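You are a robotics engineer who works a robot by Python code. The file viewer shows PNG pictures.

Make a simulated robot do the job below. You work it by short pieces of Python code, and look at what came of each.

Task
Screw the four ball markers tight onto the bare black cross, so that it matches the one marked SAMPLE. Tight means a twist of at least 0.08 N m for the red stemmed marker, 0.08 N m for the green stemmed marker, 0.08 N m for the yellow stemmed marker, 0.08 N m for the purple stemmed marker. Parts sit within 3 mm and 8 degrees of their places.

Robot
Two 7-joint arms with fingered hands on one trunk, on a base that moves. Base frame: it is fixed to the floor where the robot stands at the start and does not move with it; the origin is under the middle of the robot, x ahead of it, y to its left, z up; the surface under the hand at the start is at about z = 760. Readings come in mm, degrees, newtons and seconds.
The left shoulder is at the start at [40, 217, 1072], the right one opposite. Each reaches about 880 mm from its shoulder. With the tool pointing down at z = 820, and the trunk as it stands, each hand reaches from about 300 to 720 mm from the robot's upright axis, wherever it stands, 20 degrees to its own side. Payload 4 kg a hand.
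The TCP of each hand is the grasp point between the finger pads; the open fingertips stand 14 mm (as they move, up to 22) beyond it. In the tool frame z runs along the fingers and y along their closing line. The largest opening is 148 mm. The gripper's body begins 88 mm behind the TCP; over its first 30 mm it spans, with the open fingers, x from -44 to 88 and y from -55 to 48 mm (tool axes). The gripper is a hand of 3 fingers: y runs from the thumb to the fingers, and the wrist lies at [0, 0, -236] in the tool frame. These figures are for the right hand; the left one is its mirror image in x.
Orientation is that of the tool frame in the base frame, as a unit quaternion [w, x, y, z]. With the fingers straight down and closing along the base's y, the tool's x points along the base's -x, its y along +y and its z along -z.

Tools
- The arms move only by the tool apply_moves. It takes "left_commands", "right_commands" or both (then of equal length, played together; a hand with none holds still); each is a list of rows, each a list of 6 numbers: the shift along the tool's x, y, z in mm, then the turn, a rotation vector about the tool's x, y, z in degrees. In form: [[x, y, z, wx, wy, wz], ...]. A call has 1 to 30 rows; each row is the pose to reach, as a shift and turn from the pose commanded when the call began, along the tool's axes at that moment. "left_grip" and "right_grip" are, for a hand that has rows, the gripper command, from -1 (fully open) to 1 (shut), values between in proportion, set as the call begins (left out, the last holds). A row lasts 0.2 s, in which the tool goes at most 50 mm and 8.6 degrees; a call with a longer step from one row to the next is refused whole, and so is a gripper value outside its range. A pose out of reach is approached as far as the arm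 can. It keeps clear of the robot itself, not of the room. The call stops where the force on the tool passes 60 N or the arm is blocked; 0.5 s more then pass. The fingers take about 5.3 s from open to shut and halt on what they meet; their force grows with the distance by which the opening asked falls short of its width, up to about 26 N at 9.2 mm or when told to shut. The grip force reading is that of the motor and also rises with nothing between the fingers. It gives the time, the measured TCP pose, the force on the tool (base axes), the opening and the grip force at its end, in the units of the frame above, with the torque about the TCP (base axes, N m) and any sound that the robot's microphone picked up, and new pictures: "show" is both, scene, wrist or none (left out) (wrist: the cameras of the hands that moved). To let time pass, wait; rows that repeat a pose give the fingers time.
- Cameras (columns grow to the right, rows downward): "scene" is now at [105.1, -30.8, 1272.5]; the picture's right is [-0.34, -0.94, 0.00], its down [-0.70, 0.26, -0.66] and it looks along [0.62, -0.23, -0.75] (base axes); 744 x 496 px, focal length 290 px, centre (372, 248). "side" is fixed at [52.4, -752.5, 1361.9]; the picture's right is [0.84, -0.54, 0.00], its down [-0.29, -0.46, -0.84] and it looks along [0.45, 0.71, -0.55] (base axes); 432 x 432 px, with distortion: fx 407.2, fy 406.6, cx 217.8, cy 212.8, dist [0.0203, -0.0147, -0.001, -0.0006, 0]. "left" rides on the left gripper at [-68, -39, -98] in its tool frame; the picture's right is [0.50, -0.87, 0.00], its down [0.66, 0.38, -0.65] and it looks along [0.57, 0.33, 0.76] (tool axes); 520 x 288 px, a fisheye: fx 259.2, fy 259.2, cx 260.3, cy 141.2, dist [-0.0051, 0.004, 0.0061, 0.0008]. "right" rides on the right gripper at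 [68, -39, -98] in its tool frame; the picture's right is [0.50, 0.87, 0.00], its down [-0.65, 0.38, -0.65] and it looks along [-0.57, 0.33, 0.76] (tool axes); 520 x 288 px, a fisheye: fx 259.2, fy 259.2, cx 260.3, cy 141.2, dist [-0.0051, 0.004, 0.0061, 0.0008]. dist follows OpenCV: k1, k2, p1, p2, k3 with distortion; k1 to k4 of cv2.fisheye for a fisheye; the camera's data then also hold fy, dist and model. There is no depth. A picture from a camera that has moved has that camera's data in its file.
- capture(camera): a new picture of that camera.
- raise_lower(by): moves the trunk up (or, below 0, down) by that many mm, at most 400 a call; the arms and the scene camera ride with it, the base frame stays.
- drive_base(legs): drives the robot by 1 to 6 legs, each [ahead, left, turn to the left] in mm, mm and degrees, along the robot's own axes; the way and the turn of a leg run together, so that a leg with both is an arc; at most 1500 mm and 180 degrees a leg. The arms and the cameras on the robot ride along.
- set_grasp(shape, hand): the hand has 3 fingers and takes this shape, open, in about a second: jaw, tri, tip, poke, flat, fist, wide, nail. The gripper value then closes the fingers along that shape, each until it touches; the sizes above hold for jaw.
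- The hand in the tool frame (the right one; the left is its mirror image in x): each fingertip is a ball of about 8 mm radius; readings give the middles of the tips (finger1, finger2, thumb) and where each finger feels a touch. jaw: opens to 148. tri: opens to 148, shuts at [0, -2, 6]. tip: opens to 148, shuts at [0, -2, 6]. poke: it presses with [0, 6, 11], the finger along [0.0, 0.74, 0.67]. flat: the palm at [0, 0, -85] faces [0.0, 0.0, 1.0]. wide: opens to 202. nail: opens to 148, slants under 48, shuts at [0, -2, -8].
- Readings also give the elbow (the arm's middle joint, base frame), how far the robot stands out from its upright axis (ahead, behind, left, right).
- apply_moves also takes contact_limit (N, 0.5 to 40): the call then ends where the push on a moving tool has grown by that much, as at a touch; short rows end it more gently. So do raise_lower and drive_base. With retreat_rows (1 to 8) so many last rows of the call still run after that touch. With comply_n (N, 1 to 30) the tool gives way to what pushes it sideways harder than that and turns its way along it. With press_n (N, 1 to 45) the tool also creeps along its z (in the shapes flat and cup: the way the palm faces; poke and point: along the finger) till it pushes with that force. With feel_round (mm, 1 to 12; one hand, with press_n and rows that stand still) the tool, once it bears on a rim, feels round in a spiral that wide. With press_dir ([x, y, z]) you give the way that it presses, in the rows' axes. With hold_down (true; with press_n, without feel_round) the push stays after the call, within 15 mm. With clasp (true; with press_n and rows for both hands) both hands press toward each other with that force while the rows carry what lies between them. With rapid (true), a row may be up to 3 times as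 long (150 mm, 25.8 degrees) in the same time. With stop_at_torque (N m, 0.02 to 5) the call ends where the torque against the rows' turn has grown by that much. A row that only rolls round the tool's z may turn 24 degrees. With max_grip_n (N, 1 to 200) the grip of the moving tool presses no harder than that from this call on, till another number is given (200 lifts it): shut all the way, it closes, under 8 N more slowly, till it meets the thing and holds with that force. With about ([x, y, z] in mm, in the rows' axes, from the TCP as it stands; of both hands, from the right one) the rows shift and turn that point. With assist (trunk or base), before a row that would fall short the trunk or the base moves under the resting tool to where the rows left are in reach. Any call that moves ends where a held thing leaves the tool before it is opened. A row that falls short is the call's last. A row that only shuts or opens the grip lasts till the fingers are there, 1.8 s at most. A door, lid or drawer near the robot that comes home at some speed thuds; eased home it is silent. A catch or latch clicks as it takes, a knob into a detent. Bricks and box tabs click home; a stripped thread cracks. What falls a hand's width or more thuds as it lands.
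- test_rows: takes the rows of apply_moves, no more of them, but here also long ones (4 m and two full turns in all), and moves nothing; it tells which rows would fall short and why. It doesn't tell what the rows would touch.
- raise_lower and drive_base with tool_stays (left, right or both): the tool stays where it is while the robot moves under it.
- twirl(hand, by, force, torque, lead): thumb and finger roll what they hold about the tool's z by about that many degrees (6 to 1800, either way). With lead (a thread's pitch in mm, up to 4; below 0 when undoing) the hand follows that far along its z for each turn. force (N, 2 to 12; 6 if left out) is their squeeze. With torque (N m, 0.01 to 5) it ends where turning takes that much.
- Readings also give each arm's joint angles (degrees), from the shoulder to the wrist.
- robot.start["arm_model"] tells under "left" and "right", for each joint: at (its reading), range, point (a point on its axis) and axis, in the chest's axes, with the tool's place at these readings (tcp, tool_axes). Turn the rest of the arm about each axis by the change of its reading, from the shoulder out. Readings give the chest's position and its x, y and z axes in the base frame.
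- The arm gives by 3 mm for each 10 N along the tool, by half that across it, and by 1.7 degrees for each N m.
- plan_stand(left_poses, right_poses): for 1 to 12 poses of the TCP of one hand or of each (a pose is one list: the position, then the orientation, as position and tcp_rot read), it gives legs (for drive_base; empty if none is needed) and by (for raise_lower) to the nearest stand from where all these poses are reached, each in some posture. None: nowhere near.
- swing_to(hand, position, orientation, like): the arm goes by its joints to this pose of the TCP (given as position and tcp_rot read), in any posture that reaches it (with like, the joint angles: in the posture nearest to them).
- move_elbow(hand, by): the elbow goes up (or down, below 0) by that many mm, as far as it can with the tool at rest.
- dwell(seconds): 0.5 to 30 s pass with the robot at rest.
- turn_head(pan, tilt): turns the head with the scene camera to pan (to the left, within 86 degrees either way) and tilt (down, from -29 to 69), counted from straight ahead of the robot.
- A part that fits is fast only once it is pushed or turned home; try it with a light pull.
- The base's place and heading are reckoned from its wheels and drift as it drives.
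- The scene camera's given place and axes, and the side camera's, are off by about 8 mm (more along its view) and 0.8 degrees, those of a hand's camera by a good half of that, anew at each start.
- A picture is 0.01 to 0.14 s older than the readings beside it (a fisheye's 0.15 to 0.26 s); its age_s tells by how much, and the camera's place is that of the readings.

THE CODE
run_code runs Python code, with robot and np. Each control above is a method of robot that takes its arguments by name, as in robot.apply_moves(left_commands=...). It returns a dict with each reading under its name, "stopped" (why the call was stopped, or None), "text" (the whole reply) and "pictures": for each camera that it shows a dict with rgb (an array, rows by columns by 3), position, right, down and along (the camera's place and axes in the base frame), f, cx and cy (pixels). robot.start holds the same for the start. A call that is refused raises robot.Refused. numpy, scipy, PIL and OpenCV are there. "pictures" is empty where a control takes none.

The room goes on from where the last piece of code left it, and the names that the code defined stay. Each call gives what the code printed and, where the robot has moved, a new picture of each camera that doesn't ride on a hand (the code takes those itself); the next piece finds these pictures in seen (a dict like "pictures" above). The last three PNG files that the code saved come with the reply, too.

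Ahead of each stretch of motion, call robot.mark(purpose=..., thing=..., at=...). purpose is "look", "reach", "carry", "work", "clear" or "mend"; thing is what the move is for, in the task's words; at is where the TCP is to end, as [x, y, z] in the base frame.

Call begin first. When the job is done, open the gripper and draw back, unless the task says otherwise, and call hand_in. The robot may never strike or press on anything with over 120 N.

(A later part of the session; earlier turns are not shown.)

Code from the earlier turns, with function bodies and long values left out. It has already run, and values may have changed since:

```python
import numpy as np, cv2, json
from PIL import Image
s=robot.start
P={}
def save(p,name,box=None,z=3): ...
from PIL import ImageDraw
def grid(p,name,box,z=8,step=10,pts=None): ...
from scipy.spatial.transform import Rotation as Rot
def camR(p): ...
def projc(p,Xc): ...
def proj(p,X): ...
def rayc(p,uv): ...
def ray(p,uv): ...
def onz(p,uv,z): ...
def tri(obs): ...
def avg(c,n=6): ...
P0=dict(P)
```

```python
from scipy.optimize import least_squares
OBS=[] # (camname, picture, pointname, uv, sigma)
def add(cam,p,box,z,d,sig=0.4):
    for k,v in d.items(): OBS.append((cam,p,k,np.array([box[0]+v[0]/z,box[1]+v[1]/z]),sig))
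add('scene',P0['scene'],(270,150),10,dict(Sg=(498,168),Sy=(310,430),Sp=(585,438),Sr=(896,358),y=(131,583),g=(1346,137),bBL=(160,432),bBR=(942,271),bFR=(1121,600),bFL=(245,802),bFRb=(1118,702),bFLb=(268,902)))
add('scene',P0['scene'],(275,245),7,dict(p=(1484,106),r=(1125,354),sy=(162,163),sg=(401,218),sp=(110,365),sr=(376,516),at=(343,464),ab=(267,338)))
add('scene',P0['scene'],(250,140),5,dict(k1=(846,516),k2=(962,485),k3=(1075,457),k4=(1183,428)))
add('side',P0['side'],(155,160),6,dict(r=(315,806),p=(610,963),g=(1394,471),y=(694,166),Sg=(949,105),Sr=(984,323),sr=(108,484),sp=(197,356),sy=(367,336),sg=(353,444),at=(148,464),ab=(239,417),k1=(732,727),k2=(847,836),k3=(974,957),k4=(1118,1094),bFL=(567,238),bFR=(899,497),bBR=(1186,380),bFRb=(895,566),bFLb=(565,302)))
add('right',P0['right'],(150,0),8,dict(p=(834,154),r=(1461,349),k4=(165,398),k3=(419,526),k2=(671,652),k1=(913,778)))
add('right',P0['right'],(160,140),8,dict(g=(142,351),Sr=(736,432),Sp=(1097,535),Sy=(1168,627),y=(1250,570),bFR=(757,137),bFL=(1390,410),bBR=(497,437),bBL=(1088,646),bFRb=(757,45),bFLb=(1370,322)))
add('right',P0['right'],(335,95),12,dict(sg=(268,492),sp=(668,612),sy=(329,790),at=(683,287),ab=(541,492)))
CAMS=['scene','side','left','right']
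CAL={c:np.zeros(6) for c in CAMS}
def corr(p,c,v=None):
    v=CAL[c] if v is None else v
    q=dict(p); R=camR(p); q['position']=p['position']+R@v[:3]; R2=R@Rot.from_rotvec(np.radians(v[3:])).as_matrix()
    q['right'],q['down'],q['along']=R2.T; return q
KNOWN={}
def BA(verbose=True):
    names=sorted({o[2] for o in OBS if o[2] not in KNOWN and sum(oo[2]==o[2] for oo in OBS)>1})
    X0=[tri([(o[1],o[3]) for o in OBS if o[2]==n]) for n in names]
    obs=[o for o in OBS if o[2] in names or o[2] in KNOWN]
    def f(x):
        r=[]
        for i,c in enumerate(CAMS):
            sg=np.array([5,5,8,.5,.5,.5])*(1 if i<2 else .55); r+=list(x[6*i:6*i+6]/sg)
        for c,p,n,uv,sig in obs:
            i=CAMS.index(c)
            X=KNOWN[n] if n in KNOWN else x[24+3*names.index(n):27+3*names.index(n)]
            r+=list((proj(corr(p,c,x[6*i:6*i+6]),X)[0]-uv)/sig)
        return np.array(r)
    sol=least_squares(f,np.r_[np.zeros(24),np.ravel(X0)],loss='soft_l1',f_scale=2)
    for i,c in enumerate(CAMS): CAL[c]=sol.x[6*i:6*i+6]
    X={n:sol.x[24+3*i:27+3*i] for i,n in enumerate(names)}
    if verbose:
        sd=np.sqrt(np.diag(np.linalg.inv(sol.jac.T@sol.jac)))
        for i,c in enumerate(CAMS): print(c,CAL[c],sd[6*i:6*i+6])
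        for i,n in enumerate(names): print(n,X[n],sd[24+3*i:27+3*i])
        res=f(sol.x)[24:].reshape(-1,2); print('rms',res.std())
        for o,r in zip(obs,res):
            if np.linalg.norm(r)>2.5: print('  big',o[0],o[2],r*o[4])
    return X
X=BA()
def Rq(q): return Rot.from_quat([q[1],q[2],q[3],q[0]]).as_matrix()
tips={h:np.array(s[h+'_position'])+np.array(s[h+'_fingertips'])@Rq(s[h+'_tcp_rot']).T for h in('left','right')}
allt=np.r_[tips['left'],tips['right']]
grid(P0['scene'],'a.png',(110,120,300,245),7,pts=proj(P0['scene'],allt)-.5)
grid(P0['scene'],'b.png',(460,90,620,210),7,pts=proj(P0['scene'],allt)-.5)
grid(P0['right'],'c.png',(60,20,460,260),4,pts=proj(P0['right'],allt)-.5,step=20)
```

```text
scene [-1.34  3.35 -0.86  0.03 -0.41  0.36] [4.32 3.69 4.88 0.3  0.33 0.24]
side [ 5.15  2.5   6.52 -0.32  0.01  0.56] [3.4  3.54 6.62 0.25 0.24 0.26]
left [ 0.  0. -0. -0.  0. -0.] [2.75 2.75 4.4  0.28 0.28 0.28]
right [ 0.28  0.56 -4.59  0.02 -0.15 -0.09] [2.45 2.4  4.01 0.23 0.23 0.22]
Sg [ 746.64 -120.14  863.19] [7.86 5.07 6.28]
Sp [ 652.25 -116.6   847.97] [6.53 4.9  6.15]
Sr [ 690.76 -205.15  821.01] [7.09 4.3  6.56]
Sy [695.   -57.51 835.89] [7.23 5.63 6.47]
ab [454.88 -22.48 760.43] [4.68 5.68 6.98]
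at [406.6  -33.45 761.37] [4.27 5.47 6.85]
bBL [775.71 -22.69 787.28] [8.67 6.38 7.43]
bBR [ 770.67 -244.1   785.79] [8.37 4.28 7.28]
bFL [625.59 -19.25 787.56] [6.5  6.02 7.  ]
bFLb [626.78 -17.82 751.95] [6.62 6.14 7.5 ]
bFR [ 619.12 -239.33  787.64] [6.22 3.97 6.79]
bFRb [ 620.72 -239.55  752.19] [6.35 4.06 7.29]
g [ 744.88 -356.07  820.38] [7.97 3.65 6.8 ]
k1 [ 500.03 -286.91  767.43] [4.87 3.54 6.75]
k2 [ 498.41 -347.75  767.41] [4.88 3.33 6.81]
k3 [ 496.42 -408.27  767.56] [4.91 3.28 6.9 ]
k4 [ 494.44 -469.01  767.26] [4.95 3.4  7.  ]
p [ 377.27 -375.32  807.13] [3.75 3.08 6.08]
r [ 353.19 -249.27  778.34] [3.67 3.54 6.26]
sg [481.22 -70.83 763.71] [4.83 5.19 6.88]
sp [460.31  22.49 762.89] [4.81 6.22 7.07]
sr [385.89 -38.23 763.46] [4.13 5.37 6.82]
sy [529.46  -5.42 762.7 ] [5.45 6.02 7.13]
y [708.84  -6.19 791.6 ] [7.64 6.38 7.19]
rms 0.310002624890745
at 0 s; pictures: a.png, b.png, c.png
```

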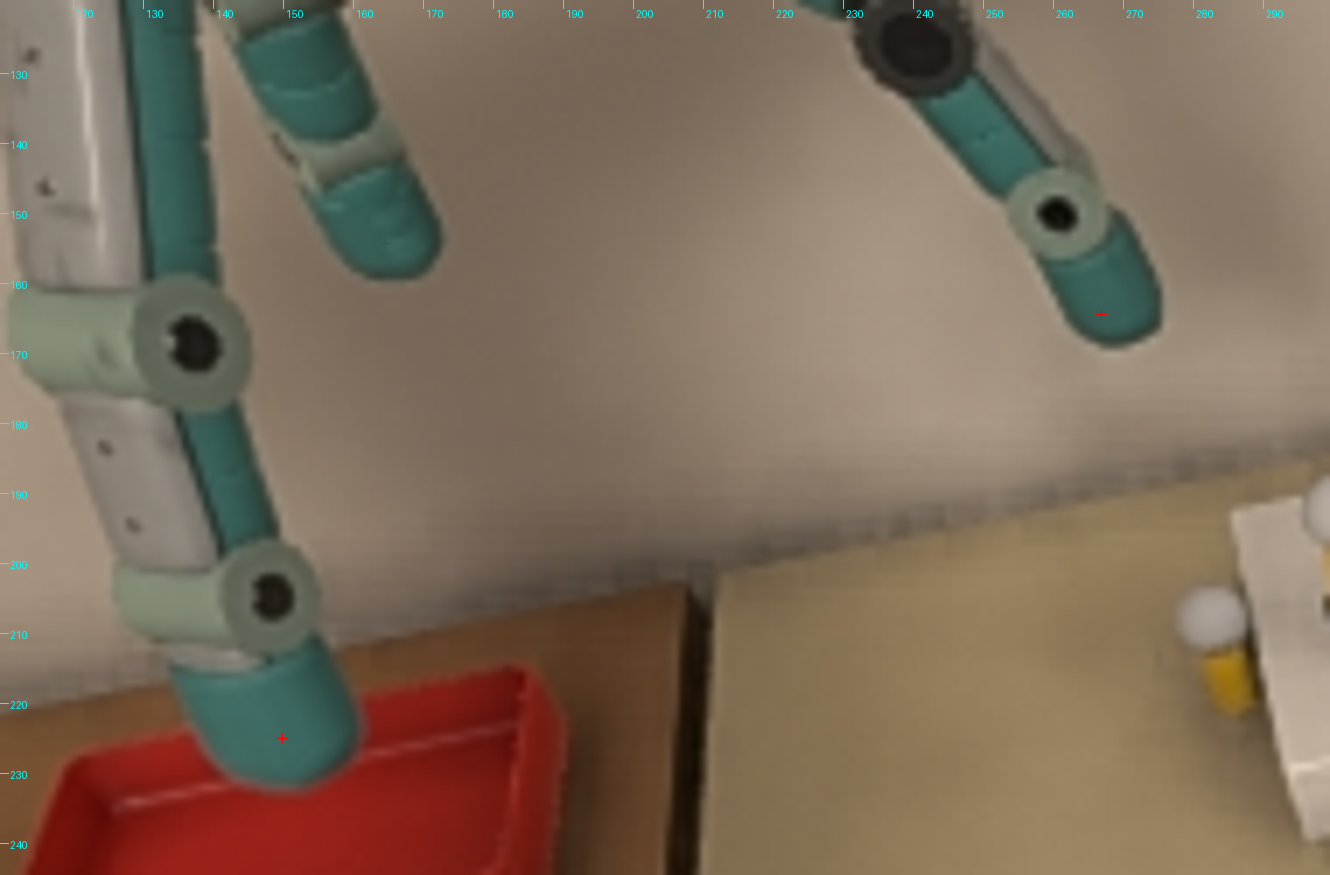

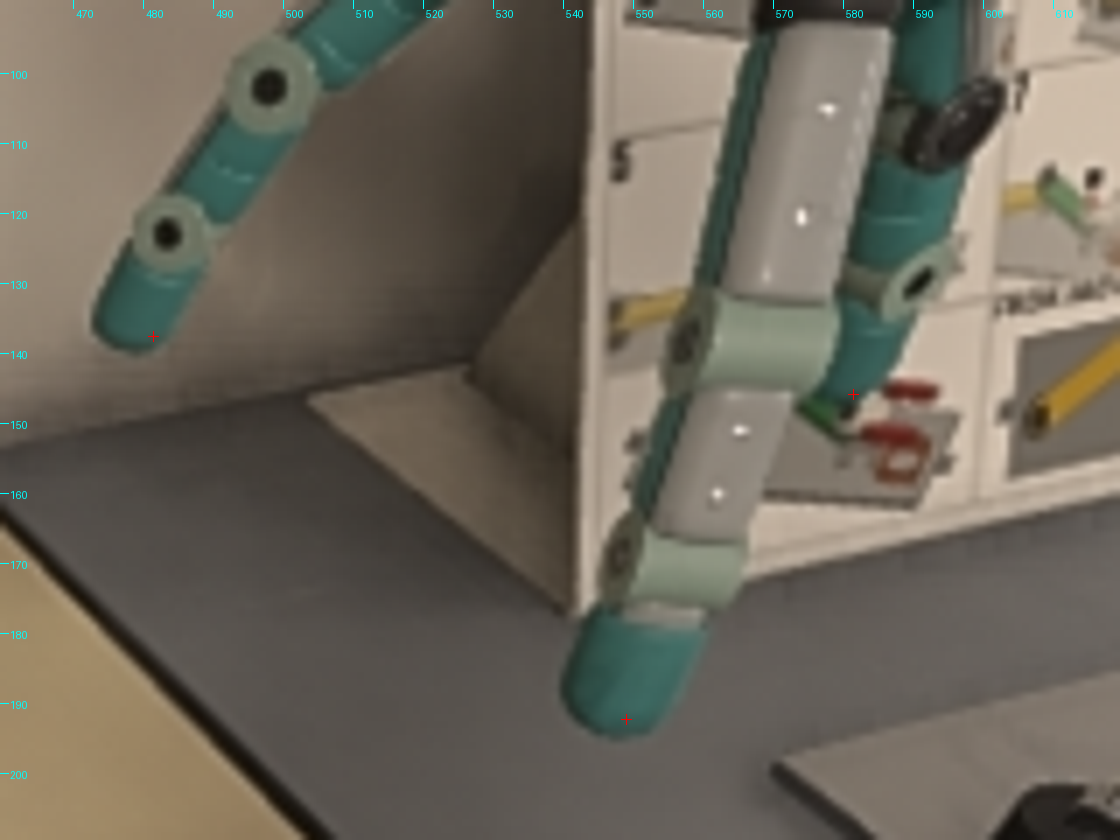

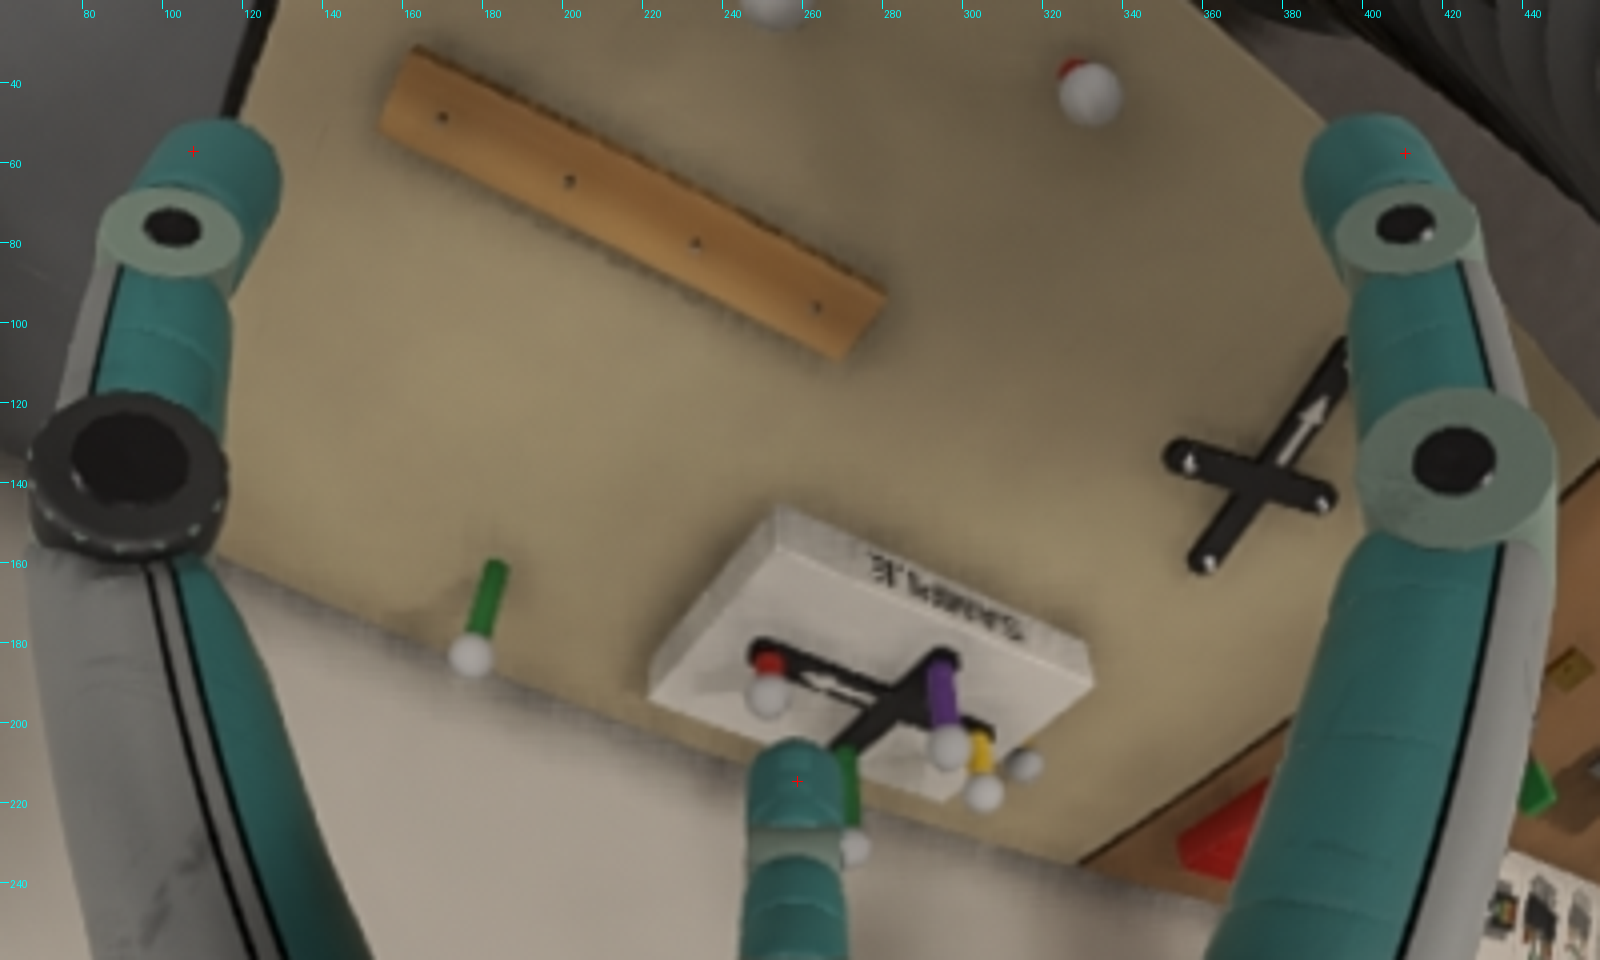

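```python
sc=corr(P0['scene'],'scene'); sd_=corr(P0['side'],'side'); rc=corr(P0['right'],'right')
for n,uv in dict(FL=(201,407),FR=(574,283),BL=(212,202),BR=(453,156),F1=(420,331)).items(): print(n,onz(sc,uv,752))
for n,uv in dict(FL=(112,209),F=(222,369)).items(): print('side',n,onz(sd_,uv,752))
for n,uv in dict(BL=(329,235),B=(160,178)).items(): print('right',n,onz(rc,uv,752))
qd=[0,0,1,0]
for nm,pos in dict(g=[736,-357,834],y=[700,-10,806],r=[350,-252,792],p=[374,-376,820],sr=[383,-42,800],sp=[456,18,830]).items():
    r=robot.plan_stand(right_poses=[pos+qd]); print(nm,r['text'])
r=robot.plan_stand(right_poses=[p+qd for p in ([736,-357,834],[700,-10,806],[350,-252,792],[374,-376,820],[383,-42,800],[456,18,830])]); print(r)
r=robot.plan_stand(left_poses=[[700,-10,806]+qd]); print(r['text'])
grid(P0['side'],'a.png',(0,0,432,432),3,step=20)
grid(P0['scene'],'b.png',(0,0,744,496),2,step=40)
grid(P0['left'],'c.png',(0,0,520,288),3,step=20)
```

```text
FL [311.46 194.68 752.  ]
FR [ 291.29 -553.4   752.  ]
BL [857.32 179.1  752.  ]
BR [ 826.57 -573.68  752.  ]
F1 [ 306.83 -195.3   752.  ]
side FL [318.9  194.41 752.  ]
side F [ 294.75 -390.29  752.  ]
right BL [848.56 173.84 752.  ]
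right B [ 838.62 -394.03  752.  ]
g legs: [[75.0, -75.0, 0.0], [0.0, 0.0, 60.0]]
by: -100.0
y legs: [[0.0, 0.0, 60.0]]
by: 0.0
r legs: []
by: 0.0
p legs: []
by: 0.0
sr legs: []
by: 0.0
sp legs: []
by: 100.0
{'stopped': None, 'text': 'legs: [[0.0, -75.0, 0.0], [0.0, 0.0, 60.0]]\nby: 200.0', 'legs': [[0.0, -75.0, 0.0], [0.0, 0.0, 60.0]], 'by': 200.0, 'pictures': {}}
legs: [[150.0, -150.0, 0.0], [0.0, 0.0, -15.0]]
by: -200.0
at 0 s; pictures: scene, side, a.png, b.png, c.png
```

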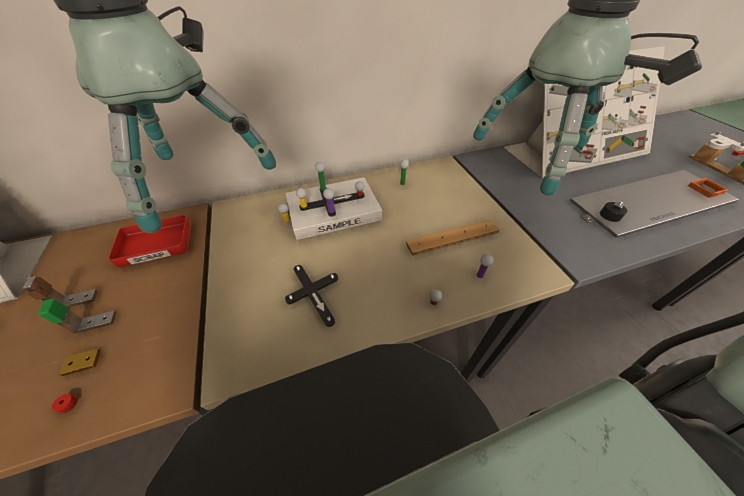

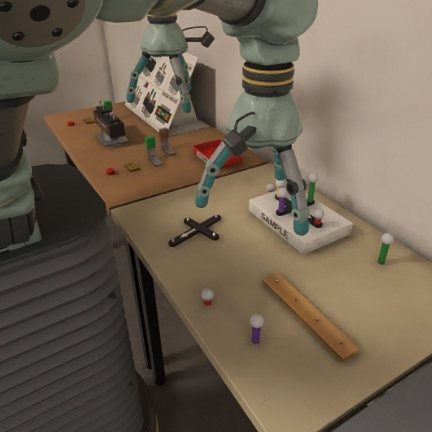

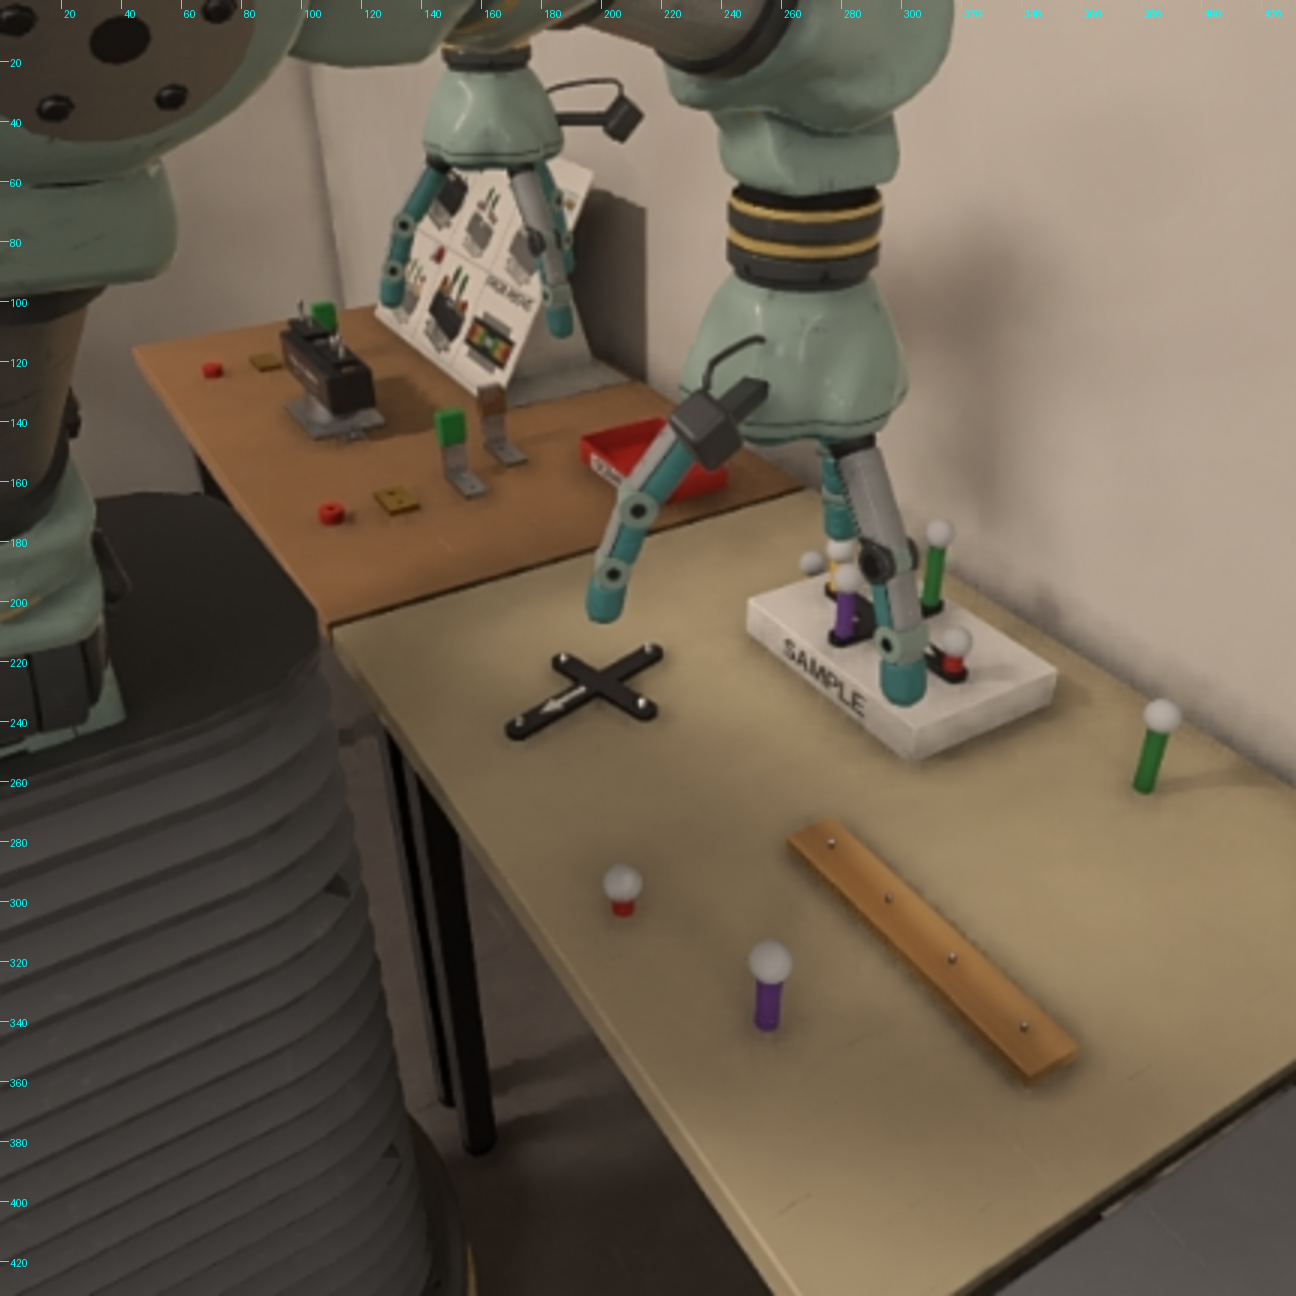

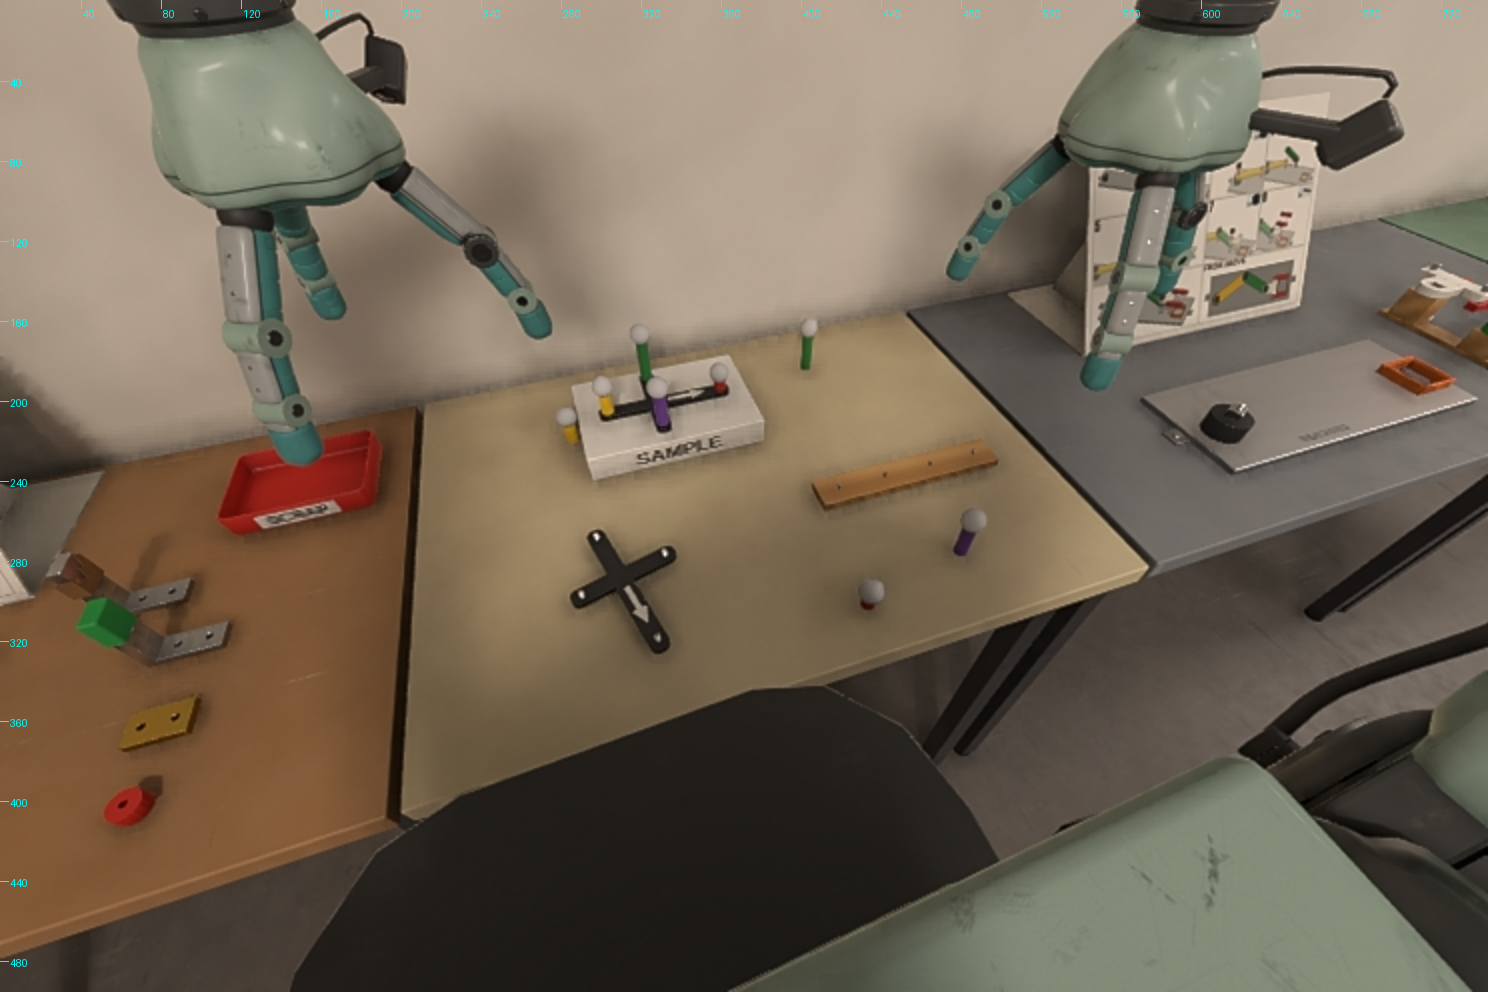

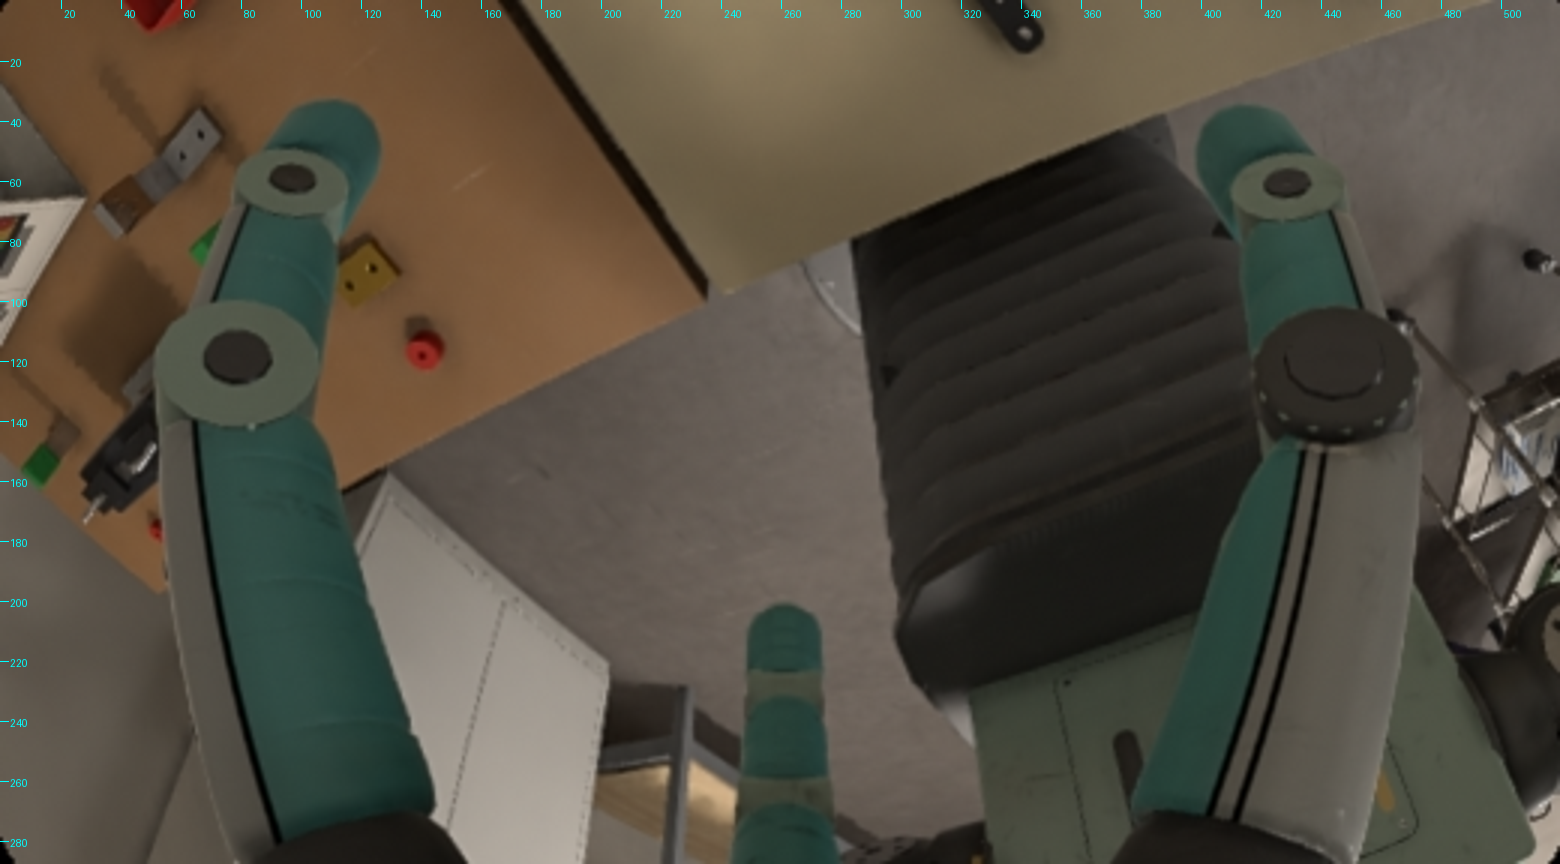

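```python
AM=s['arm_model']
def rod(a,t):
    K=np.array([[0,-a[2],a[1]],[a[2],0,-a[0]],[-a[1],a[0],0]]); return np.eye(3)+np.sin(t)*K+(1-np.cos(t))*K@K
MM={h:dict(at=np.array(AM[h]['at']),rg=np.array(AM[h]['range']),pt=np.array(AM[h]['point']),ax=np.array([np.array(a)/np.linalg.norm(a) for a in AM[h]['axis']]),tcp=np.array(AM[h]['tcp']),R=np.array(AM[h]['tool_axes']).T) for h in AM}
def fk(h,q):
    m=MM[h]; R=np.eye(3); t=np.zeros(3); pts=[];axs=[]
    for i in range(7):
        pts.append(R@m['pt'][i]+t); axs.append(R@m['ax'][i])
        Ri=rod(m['ax'][i],np.radians(q[i]-m['at'][i])); ti=m['pt'][i]-Ri@m['pt'][i]
        t=R@ti+t; R=R@Ri
    return R@m['tcp']+t,R@m['R'],np.array(pts),np.array(axs)
def ik(h,p,R,q0,freeroll=False,it=80,marg=3):
    q=np.array(q0,float); rg=MM[h]['rg']
    for k in range(it):
        x,Rx,pts,axs=fk(h,q)
        er=np.cross(Rx[:,2],R[:,2]) if freeroll else Rot.from_matrix(R@Rx.T).as_rotvec()
        e=np.r_[p-x,er*300]
        if np.linalg.norm(e)<.3: break
        Jr=axs.T*300
        if freeroll: Jr=(np.eye(3)-np.outer(Rx[:,2],Rx[:,2]))@Jr
        J=np.r_[np.cross(axs,x-pts).T,Jr]
        n=np.linalg.norm(e); ee=e*min(1,60/n)
        for _ in range(3):
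            dq=np.degrees(J.T@np.linalg.solve(J@J.T+100*np.eye(6),ee))
            bad=((q<=rg[:,0]+marg+1e-6)&(dq<0))|((q>=rg[:,1]-marg-1e-6)&(dq>0))
            if not bad.any(): break
            J=J.copy();J[:,bad]=0
        q=np.clip(q+dq,rg[:,0]+marg,rg[:,1]-marg)
    return q,np.linalg.norm(e)
def Rz(d): return rod(np.array([0,0,1.]),np.radians(d))
DOWN=np.diag([-1.,1,-1])
def tochest(p,R,st): # st: x,y,heading,chest z
    return Rz(-st[2])@(np.array(p)-[st[0],st[1],st[3]]),Rz(-st[2])@R
T=dict(g=[736,-357,834],y=[700,-10,806],r=[350,-252,792],p=[374,-376,820],sr=[383,-42,800],sp=[456,18,830],sy=[524,-10,815],sg=[476,-74,845])
q0=np.array(s['right_joint angles'])
for st in [(5,0,0,1072),(60,0,0,1072),(5,0,25,1072),(5,-50,30,1072),(5,-50,30,1172),(5,-100,30,1122),(20,-100,20,1122),(5,-100,40,1122)]:
    print(st)
    for n,p in T.items():
        q,e=ik('right',*tochest(p,DOWN,st),q0,True)
        print('  ',n,round(e,1),q.round(0),fk('right',q)[2][3].round(0))
```

```text
(5, 0, 0, 1072)
   g 125.2 [-63. 144.  35.  68. -71.  63.  27.] [ 319. -416.  119.]
   y 240.6 [-63. 144.  52. 100. -88.  51.  33.] [ 320. -411.  127.]
   r 0.0 [ -51.  144.   22.  135. -106.   46.   84.] [ 288. -421.  171.]
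   p 0.0 [-37. 130.   8. 122. -91.  53.  84.] [ 201. -493.  174.]
   sr 105.9 [ -63.  144.   55.  132. -103.   60.   32.] [ 320. -410.  128.]
   sp 153.4 [-63. 144.  60. 123. -97.  61.  32.] [ 319. -409.  130.]
   sy 157.6 [-63. 144.  56. 116. -94.  58.  29.] [ 320. -410.  128.]
   sg 87.5 [-63. 144.  58. 117. -96.  69.  26.] [ 319. -409.  129.]
(60, 0, 0, 1072)
   g 83.0 [-63. 144.  35.  70. -72.  66.  26.] [ 319. -416.  119.]
   y 211.9 [-63. 144.  53. 105. -90.  53.  32.] [ 320. -411.  127.]
   r 18.2 [ -50.  144.   19.  141. -111.   44.   99.] [ 284. -422.  175.]
   p 0.0 [ -28.  126.    0.  133. -100.   54.   84.] [ 163. -512.  175.]
   sr 102.4 [ -63.  144.   56.  139. -106.   61.   31.] [ 320. -410.  128.]
   sp 143.2 [-63. 144.  62. 130. -99.  62.  31.] [ 319. -409.  131.]
   sy 140.7 [-63. 144.  57. 122. -97.  60.  32.] [ 319. -410.  129.]
   sg 72.9 [-63. 144.  60. 125. -99.  70.  30.] [ 319. -409.  130.]
(5, 0, 25, 1072)
   g 39.5 [-63. 139. -13.  44. -27.  72.  77.] [ 292. -458.  100.]
   y 65.9 [-63. 144.  36.  82. -76.  62.  29.] [ 319. -416.  120.]
   r 36.7 [ -18.  123.  -23.  141. -108.   45.  120.] [ 121. -529.  170.]
   p 0.1 [  27.  123.  -62.  135. -102.   57.   84.] [ -32. -535.  167.]
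   sr 0.0 [ -59.  144.   39.  139. -112.   60.   84.] [ 311. -415.  140.]
   sp 7.0 [ -63.  144.   52.  121. -100.   71.   79.] [ 320. -411.  126.]
   sy 0.0 [-62. 144.  43. 108. -93.  66.  84.] [ 318. -413.  127.]
   sg 0.1 [-44. 144.  23. 124. -85.  51.  84.] [ 265. -420.  201.]
(5, -50, 30, 1072)
   g 0.0 [-61. 127.  14.  51. -62.  79.  84.] [ 249. -501.   87.]
   y 60.8 [-63. 144.  35.  81. -75.  62.  29.] [ 319. -416.  119.]
   r 55.1 [ -25.  124.  -16.  141. -106.   45.  142.] [ 144. -524.  166.]
   p 3.3 [  26.  125.  -63.  141. -106.   54.   87.] [ -34. -529.  177.]
   sr 1.2 [ -63.  144.   45.  138. -113.   65.   83.] [ 320. -413.  124.]
   sp 14.5 [-63. 144.  52. 120. -99.  71.  72.] [ 320. -411.  126.]
   sy 0.9 [-63. 144.  44. 108. -93.  67.  84.] [ 320. -413.  123.]
   sg 0.0 [-45. 144.  26. 124. -86.  53.  84.] [ 269. -419.  197.]
(5, -50, 30, 1172)
   g 105.7 [-63. 136. -15.  57. -23.  46.  79.] [ 279. -473.   94.]
   y 109.8 [-63. 144.  24.  89. -71.  42.  37.] [ 318. -420.  115.]
   r 24.3 [ -60.  111.    5.  141. -146.   56.   92.] [ 168. -555.   43.]
   p 0.0 [   9.  112.  -65.  137. -132.   43.   85.] [  31. -564.  114.]
   sr 60.2 [ -63.  144.   26.  136. -122.   44.   40.] [ 318. -419.  116.]
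   sp 63.6 [ -63.  144.   35.  122. -103.   48.   36.] [ 319. -416.  119.]
   sy 55.4 [-63. 144.  29. 113. -95.  44.  41.] [ 318. -418.  117.]
   sg 0.0 [ -62.  144.   27.  122. -104.   47.   84.] [ 316. -419.  121.]
(5, -100, 30, 1122)
   g 24.3 [-63. 140.  -8.  58. -28.  59.  79.] [ 296. -453.  102.]
   y 110.9 [-63. 144.  33.  88. -76.  51.  33.] [ 319. -417.  118.]
   r 45.0 [ -56.  126.   10.  141. -127.   49.  116.] [ 235. -506.  102.]
   p 16.6 [  -4.  119.  -45.  141. -119.   43.   96.] [  67. -546.  156.]
   sr 58.1 [ -63.  144.   40.  134. -112.   53.   36.] [ 319. -414.  121.]
   sp 71.5 [-63. 144.  46. 120. -99.  58.  31.] [ 320. -412.  124.]
   sy 59.2 [-63. 144.  40. 111. -93.  55.  33.] [ 319. -414.  121.]
   sg 0.0 [ -63.  144.   41.  119. -100.   62.   84.] [ 319. -414.  124.]
(20, -100, 20, 1122)
   g 35.2 [-63. 144.   9.  66. -47.  57.  55.] [ 315. -426.  112.]
   y 172.0 [-63. 144.  41.  96. -83.  49.  33.] [ 320. -414.  122.]
   r 31.0 [ -61.  143.   17.  141. -128.   44.  101.] [ 310. -427.  122.]
   p 11.1 [ -27.  118.  -14.  141. -120.   51.   92.] [ 136. -541.  137.]
   sr 106.2 [ -63.  144.   45.  134. -109.   53.   34.] [ 320. -413.  123.]
   sp 129.9 [-63. 144.  51. 123. -99.  56.  33.] [ 320. -411.  126.]
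   sy 119.5 [-63. 144.  46. 115. -95.  53.  33.] [ 320. -412.  124.]
   sg 55.9 [ -63.  144.   48.  121. -100.   61.   34.] [ 320. -412.  125.]
(5, -100, 40, 1122)
   g 0.0 [-52. 114.   9.  64. -72.  70.  84.] [ 176. -547.   73.]
   y 50.1 [-63. 144.  21.  81. -64.  51.  41.] [ 317. -421.  115.]
   r 65.1 [ -37.  113.  -14.  141. -126.   49.  135.] [ 139. -555.   92.]
   p 24.8 [  13.  124.  -75.  141. -119.   32.  100.] [   2. -535.  178.]
   sr 17.4 [ -63.  144.   33.  138. -120.   53.   71.] [ 319. -417.  119.]
   sp 14.8 [ -63.  144.   40.  120. -101.   59.   72.] [ 319. -414.  121.]
   sy 0.1 [-63. 144.  32. 109. -92.  53.  84.] [ 319. -417.  119.]
   sg 0.1 [-49. 143.  18. 127. -95.  44.  84.] [ 278. -428.  176.]
at 0 s; pictures: none, as the robot has not moved
```

```python
rng=np.random.default_rng(0)
def allik(h,p,R,st,n=40,free=True):
    out=[];best=1e9
    for i in range(n):
        rg=MM[h]['rg']; q=rng.uniform(rg[:,0],rg[:,1])
        if free:q[6]=0
        q,e=ik(h,*tochest(p,R,st),q,free,it=60); best=min(best,e)
        if e<1: out.append(q)
    return out,best
import time
t=time.time()
for n in ['sp','r']:
    o,b=allik('right',T[n],DOWN,(5,0,0,1072),60)
    print(n,b)
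    for q in sorted(o,key=lambda q:q[0]): print('  ',q.round(0),fk('right',q)[2][3].round(0))
for st in [(5,0,0,1072),(5,0,0,1022),(60,-50,0,1072),(5,0,25,1072),(30,-50,20,1072)]:
    print(st,[(n,round(allik('right',T[n],DOWN,st,15)[1],1)) for n in 'gy'], allik('left',T['y'],DOWN,st,15)[1])
print(time.time()-t)
```

```text
sp 0.0010032354259582172
   [  68.    6.  -61.   97.  140. -161.    0.] [ 380. -225. -124.]
   [  68.    6.  -62.   97.  139. -159.    8.] [ 381. -227. -122.]
   [  68.    6.  -62.   97.  137. -157.   -0.] [ 382. -228. -119.]
   [  69.    6.  -63.   97.  137. -156.    1.] [ 382. -229. -118.]
   [  70.    7.  -64.   97.  134. -151.    0.] [ 385. -233. -110.]
   [  73.    8.  -69.   97. -161.  142.   -0.] [ 389. -240.  -94.]
   [  75.    9.  -71.   97. -155.  137.   -1.] [ 392. -244.  -83.]
   [  77.   10.  -74.   97. -150.  133.    0.] [ 394. -248.  -72.]
   [  78.   10.  -75.   97. -148.  130.    9.] [ 395. -249.  -67.]
   [  84.   11.  -83.   97. -136.  119.   -1.] [ 399. -255.  -34.]
   [  89.   11.  -90.   97.  124. -109.   -0.] [ 400. -257.   -5.]
   [  91.   11.  -93.   97. -123.  106.   -4.] [ 400. -257.    6.]
   [  91.   11.  -93.   97. -122.  105.   -0.] [ 400. -257.    8.]
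   [  94.   11.  -98.   97. -117.  100.   -0.] [ 400. -255.   27.]
   [  95.   11.  -98.   97. -116.   99.   -0.] [ 399. -254.   28.]
   [  99.   10. -103.   97.  125.  -93.    0.] [ 398. -250.   50.]
   [  99.   10. -103.   97. -110.   92.    0.] [ 397. -250.   52.]
   [ 118.   -0. -132.   97.  138.  -59.    6.] [ 366. -191.  159.]
   [ 119.   -1. -132.   97.  138.  -58.   21.] [ 365. -189.  161.]
   [ 120.   -1. -133.   97.  -71.   57.    1.] [ 363. -185.  165.]
   [ 123.   -5. -139.   97.  146.  -51.    1.] [ 351. -163.  181.]
   [ 124.   -6. -141.   97.  148.  -49.   -0.] [ 347. -157.  185.]
   [ 126.   -8. -144.   97.  -51.   46.   -0.] [ 340. -144.  193.]
r 0.00047807373923398227
   [-63. 130.  43. 135. 104. -70.   1.] [ 270. -481.   97.]
   [-62. 131.  41. 135. 104. -68.   1.] [ 271. -477.  104.]
   [ -58.  134.   35.  135. -111.   63.   -1.] [ 275. -465.  123.]
   [ -57.  135.   34.  135. -111.   61.   -1.] [ 277. -461.  129.]
   [-51. 144.  22. 135.  98. -46.   0.] [ 288. -421.  171.]
   [-51. 144.  22. 135.  98. -46.  15.] [ 288. -421.  171.]
   [-51. 144.  22. 135.  98. -46.   1.] [ 288. -421.  171.]
   [ -51.  144.   22.  135. -106.   46.   -2.] [ 288. -421.  171.]
   [ -51.  144.   22.  135. -106.   46.   -0.] [ 288. -421.  171.]
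   [ -51.  144.   22.  135. -106.   46.   -4.] [ 288. -421.  171.]
   [  45.   49.  -42.  135.  145. -157.    1.] [ 232. -480. -160.]
   [  46.   50.  -44.  135.  142. -154.    1.] [ 232. -482. -155.]
   [  48.   51.  -47.  135.  138. -148.   -0.] [ 233. -487. -146.]
   [  48.   51.  -47.  135.  138. -148.    1.] [ 233. -487. -145.]
   [  48.   51.  -47.  135.  138. -148.    0.] [ 233. -487. -145.]
   [  49.   52.  -48.  135.  137. -146.   -0.] [ 234. -489. -142.]
   [  56.   55.  -57.  135. -150.  134.   -0.] [ 236. -500. -113.]
   [  62.   57.  -65.  135. -145.  126.   -0.] [ 239. -506.  -92.]
   [  68.   58.  -73.  135. -140.  119.    0.] [ 241. -510.  -70.]
   [  74.   59.  -81.  135.  118. -113.    0.] [ 244. -512.  -53.]
   [  81.   59.  -89.  135. -132.  107.    0.] [ 247. -513.  -31.]
   [  94.   58. -105.  135. -126.   96.   -0.] [ 253. -511.    8.]
   [  94.   58. -106.  135. -126.   95.   -0.] [ 253. -510.   10.]
   [  98.   58. -111.  135.  111.  -92.    0.] [ 255. -508.   21.]
   [ 121.   47. -143.  135. -112.   64.    2.] [ 274. -468.  119.]
   [ 122.   46. -144.  135.  102.  -63.   -0.] [ 275. -466.  121.]
   [ 122.   46. -144.  135.  102.  -63.    0.] [ 275. -466.  121.]
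(5, 0, 0, 1072) [('g', np.float64(82.5)), ('y', np.float64(91.4))] 93.67205369172572
(5, 0, 0, 1022) [('g', np.float64(103.2)), ('y', np.float64(60.5))] 123.7297419812384
(60, -50, 0, 1072) [('g', np.float64(0.4)), ('y', np.float64(14.8))] 0.009953909626596383
(5, 0, 25, 1072) [('g', np.float64(0.0)), ('y', np.float64(0.0))] 143.58455782188264
(30, -50, 20, 1072) [('g', np.float64(0.0)), ('y', np.float64(0.0))] 80.73608313998005
4.952827453613281
at 0 s; pictures: none, as the robot has not moved
```

```python
def sph(p,c,r,n=40):
    d=c-p['position'];L=np.linalg.norm(d);d=d/L
    a=np.cross(d,[0.1,0.2,1]);a/=np.linalg.norm(a);b=np.cross(d,a);t=np.linspace(0,2*np.pi,n)
    rr=r*np.sqrt(1-(r/L)**2);cc=c-d*r*r/L
    return proj(p,cc+rr*(np.outer(np.cos(t),a)+np.outer(np.sin(t),b)))
def crop(p,box,z,lines=(),step=10,gain=1):
    box=tuple(int(round(b)) for b in box)
    im=Image.fromarray(np.clip(np.asarray(p['rgb'])*float(gain),0,255).astype(np.uint8)).crop(box)
    im=im.resize((int(im.width*z),int(im.height*z)),Image.BICUBIC); d=ImageDraw.Draw(im)
    for x in range((box[0]//step+1)*step,box[2],step):
        U=(x-box[0])*z; d.line([(U,0),(U,8)],fill=(0,255,255)); d.text((U+2,8),str(x),fill=(0,255,255))
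    for y in range((box[1]//step+1)*step,box[3],step):
        V=(y-box[1])*z; d.line([(0,V),(8,V)],fill=(0,255,255)); d.text((10,V-4),str(y),fill=(0,255,255))
    for L in lines:
        for q in (np.atleast_2d(L)-box[:2])*z: d.ellipse([q[0]-1,q[1]-1,q[0]+1,q[1]+1],fill=(255,0,255))
    return im
def mosaic(ims,name,cols=3):
    w=max(i.width for i in ims);h=max(i.height for i in ims);rows=-(-len(ims)//cols)
    M=Image.new('RGB',(w*min(cols,len(ims)),h*rows))
    for k,i in enumerate(ims): M.paste(i,((k%cols)*w,(k//cols)*h))
    M.save(name)
def around(p,X,hw,z,lines=(),**k):
    u=np.round(proj(p,X)[0]); return crop(p,(u[0]-hw,u[1]-hw,u[0]+hw,u[1]+hw),z,lines,**k)
mosaic([around(P0[h],t,30,8,[sph(P0[h],t,8)],gain=1.4) for h in('right','left') for t in tips[h]],'a.png')
mosaic([around(sc,t,20,12,[sph(sc,t,8)],gain=1.3) for h in('right','left') for t in tips[h]],'b.png')
mosaic([around(sd_,t,20,12,[sph(sd_,t,8)],gain=1.3) for h in('right','left') for t in tips[h]],'c.png')
```

```text
at 0 s; pictures: a.png, b.png, c.png
```

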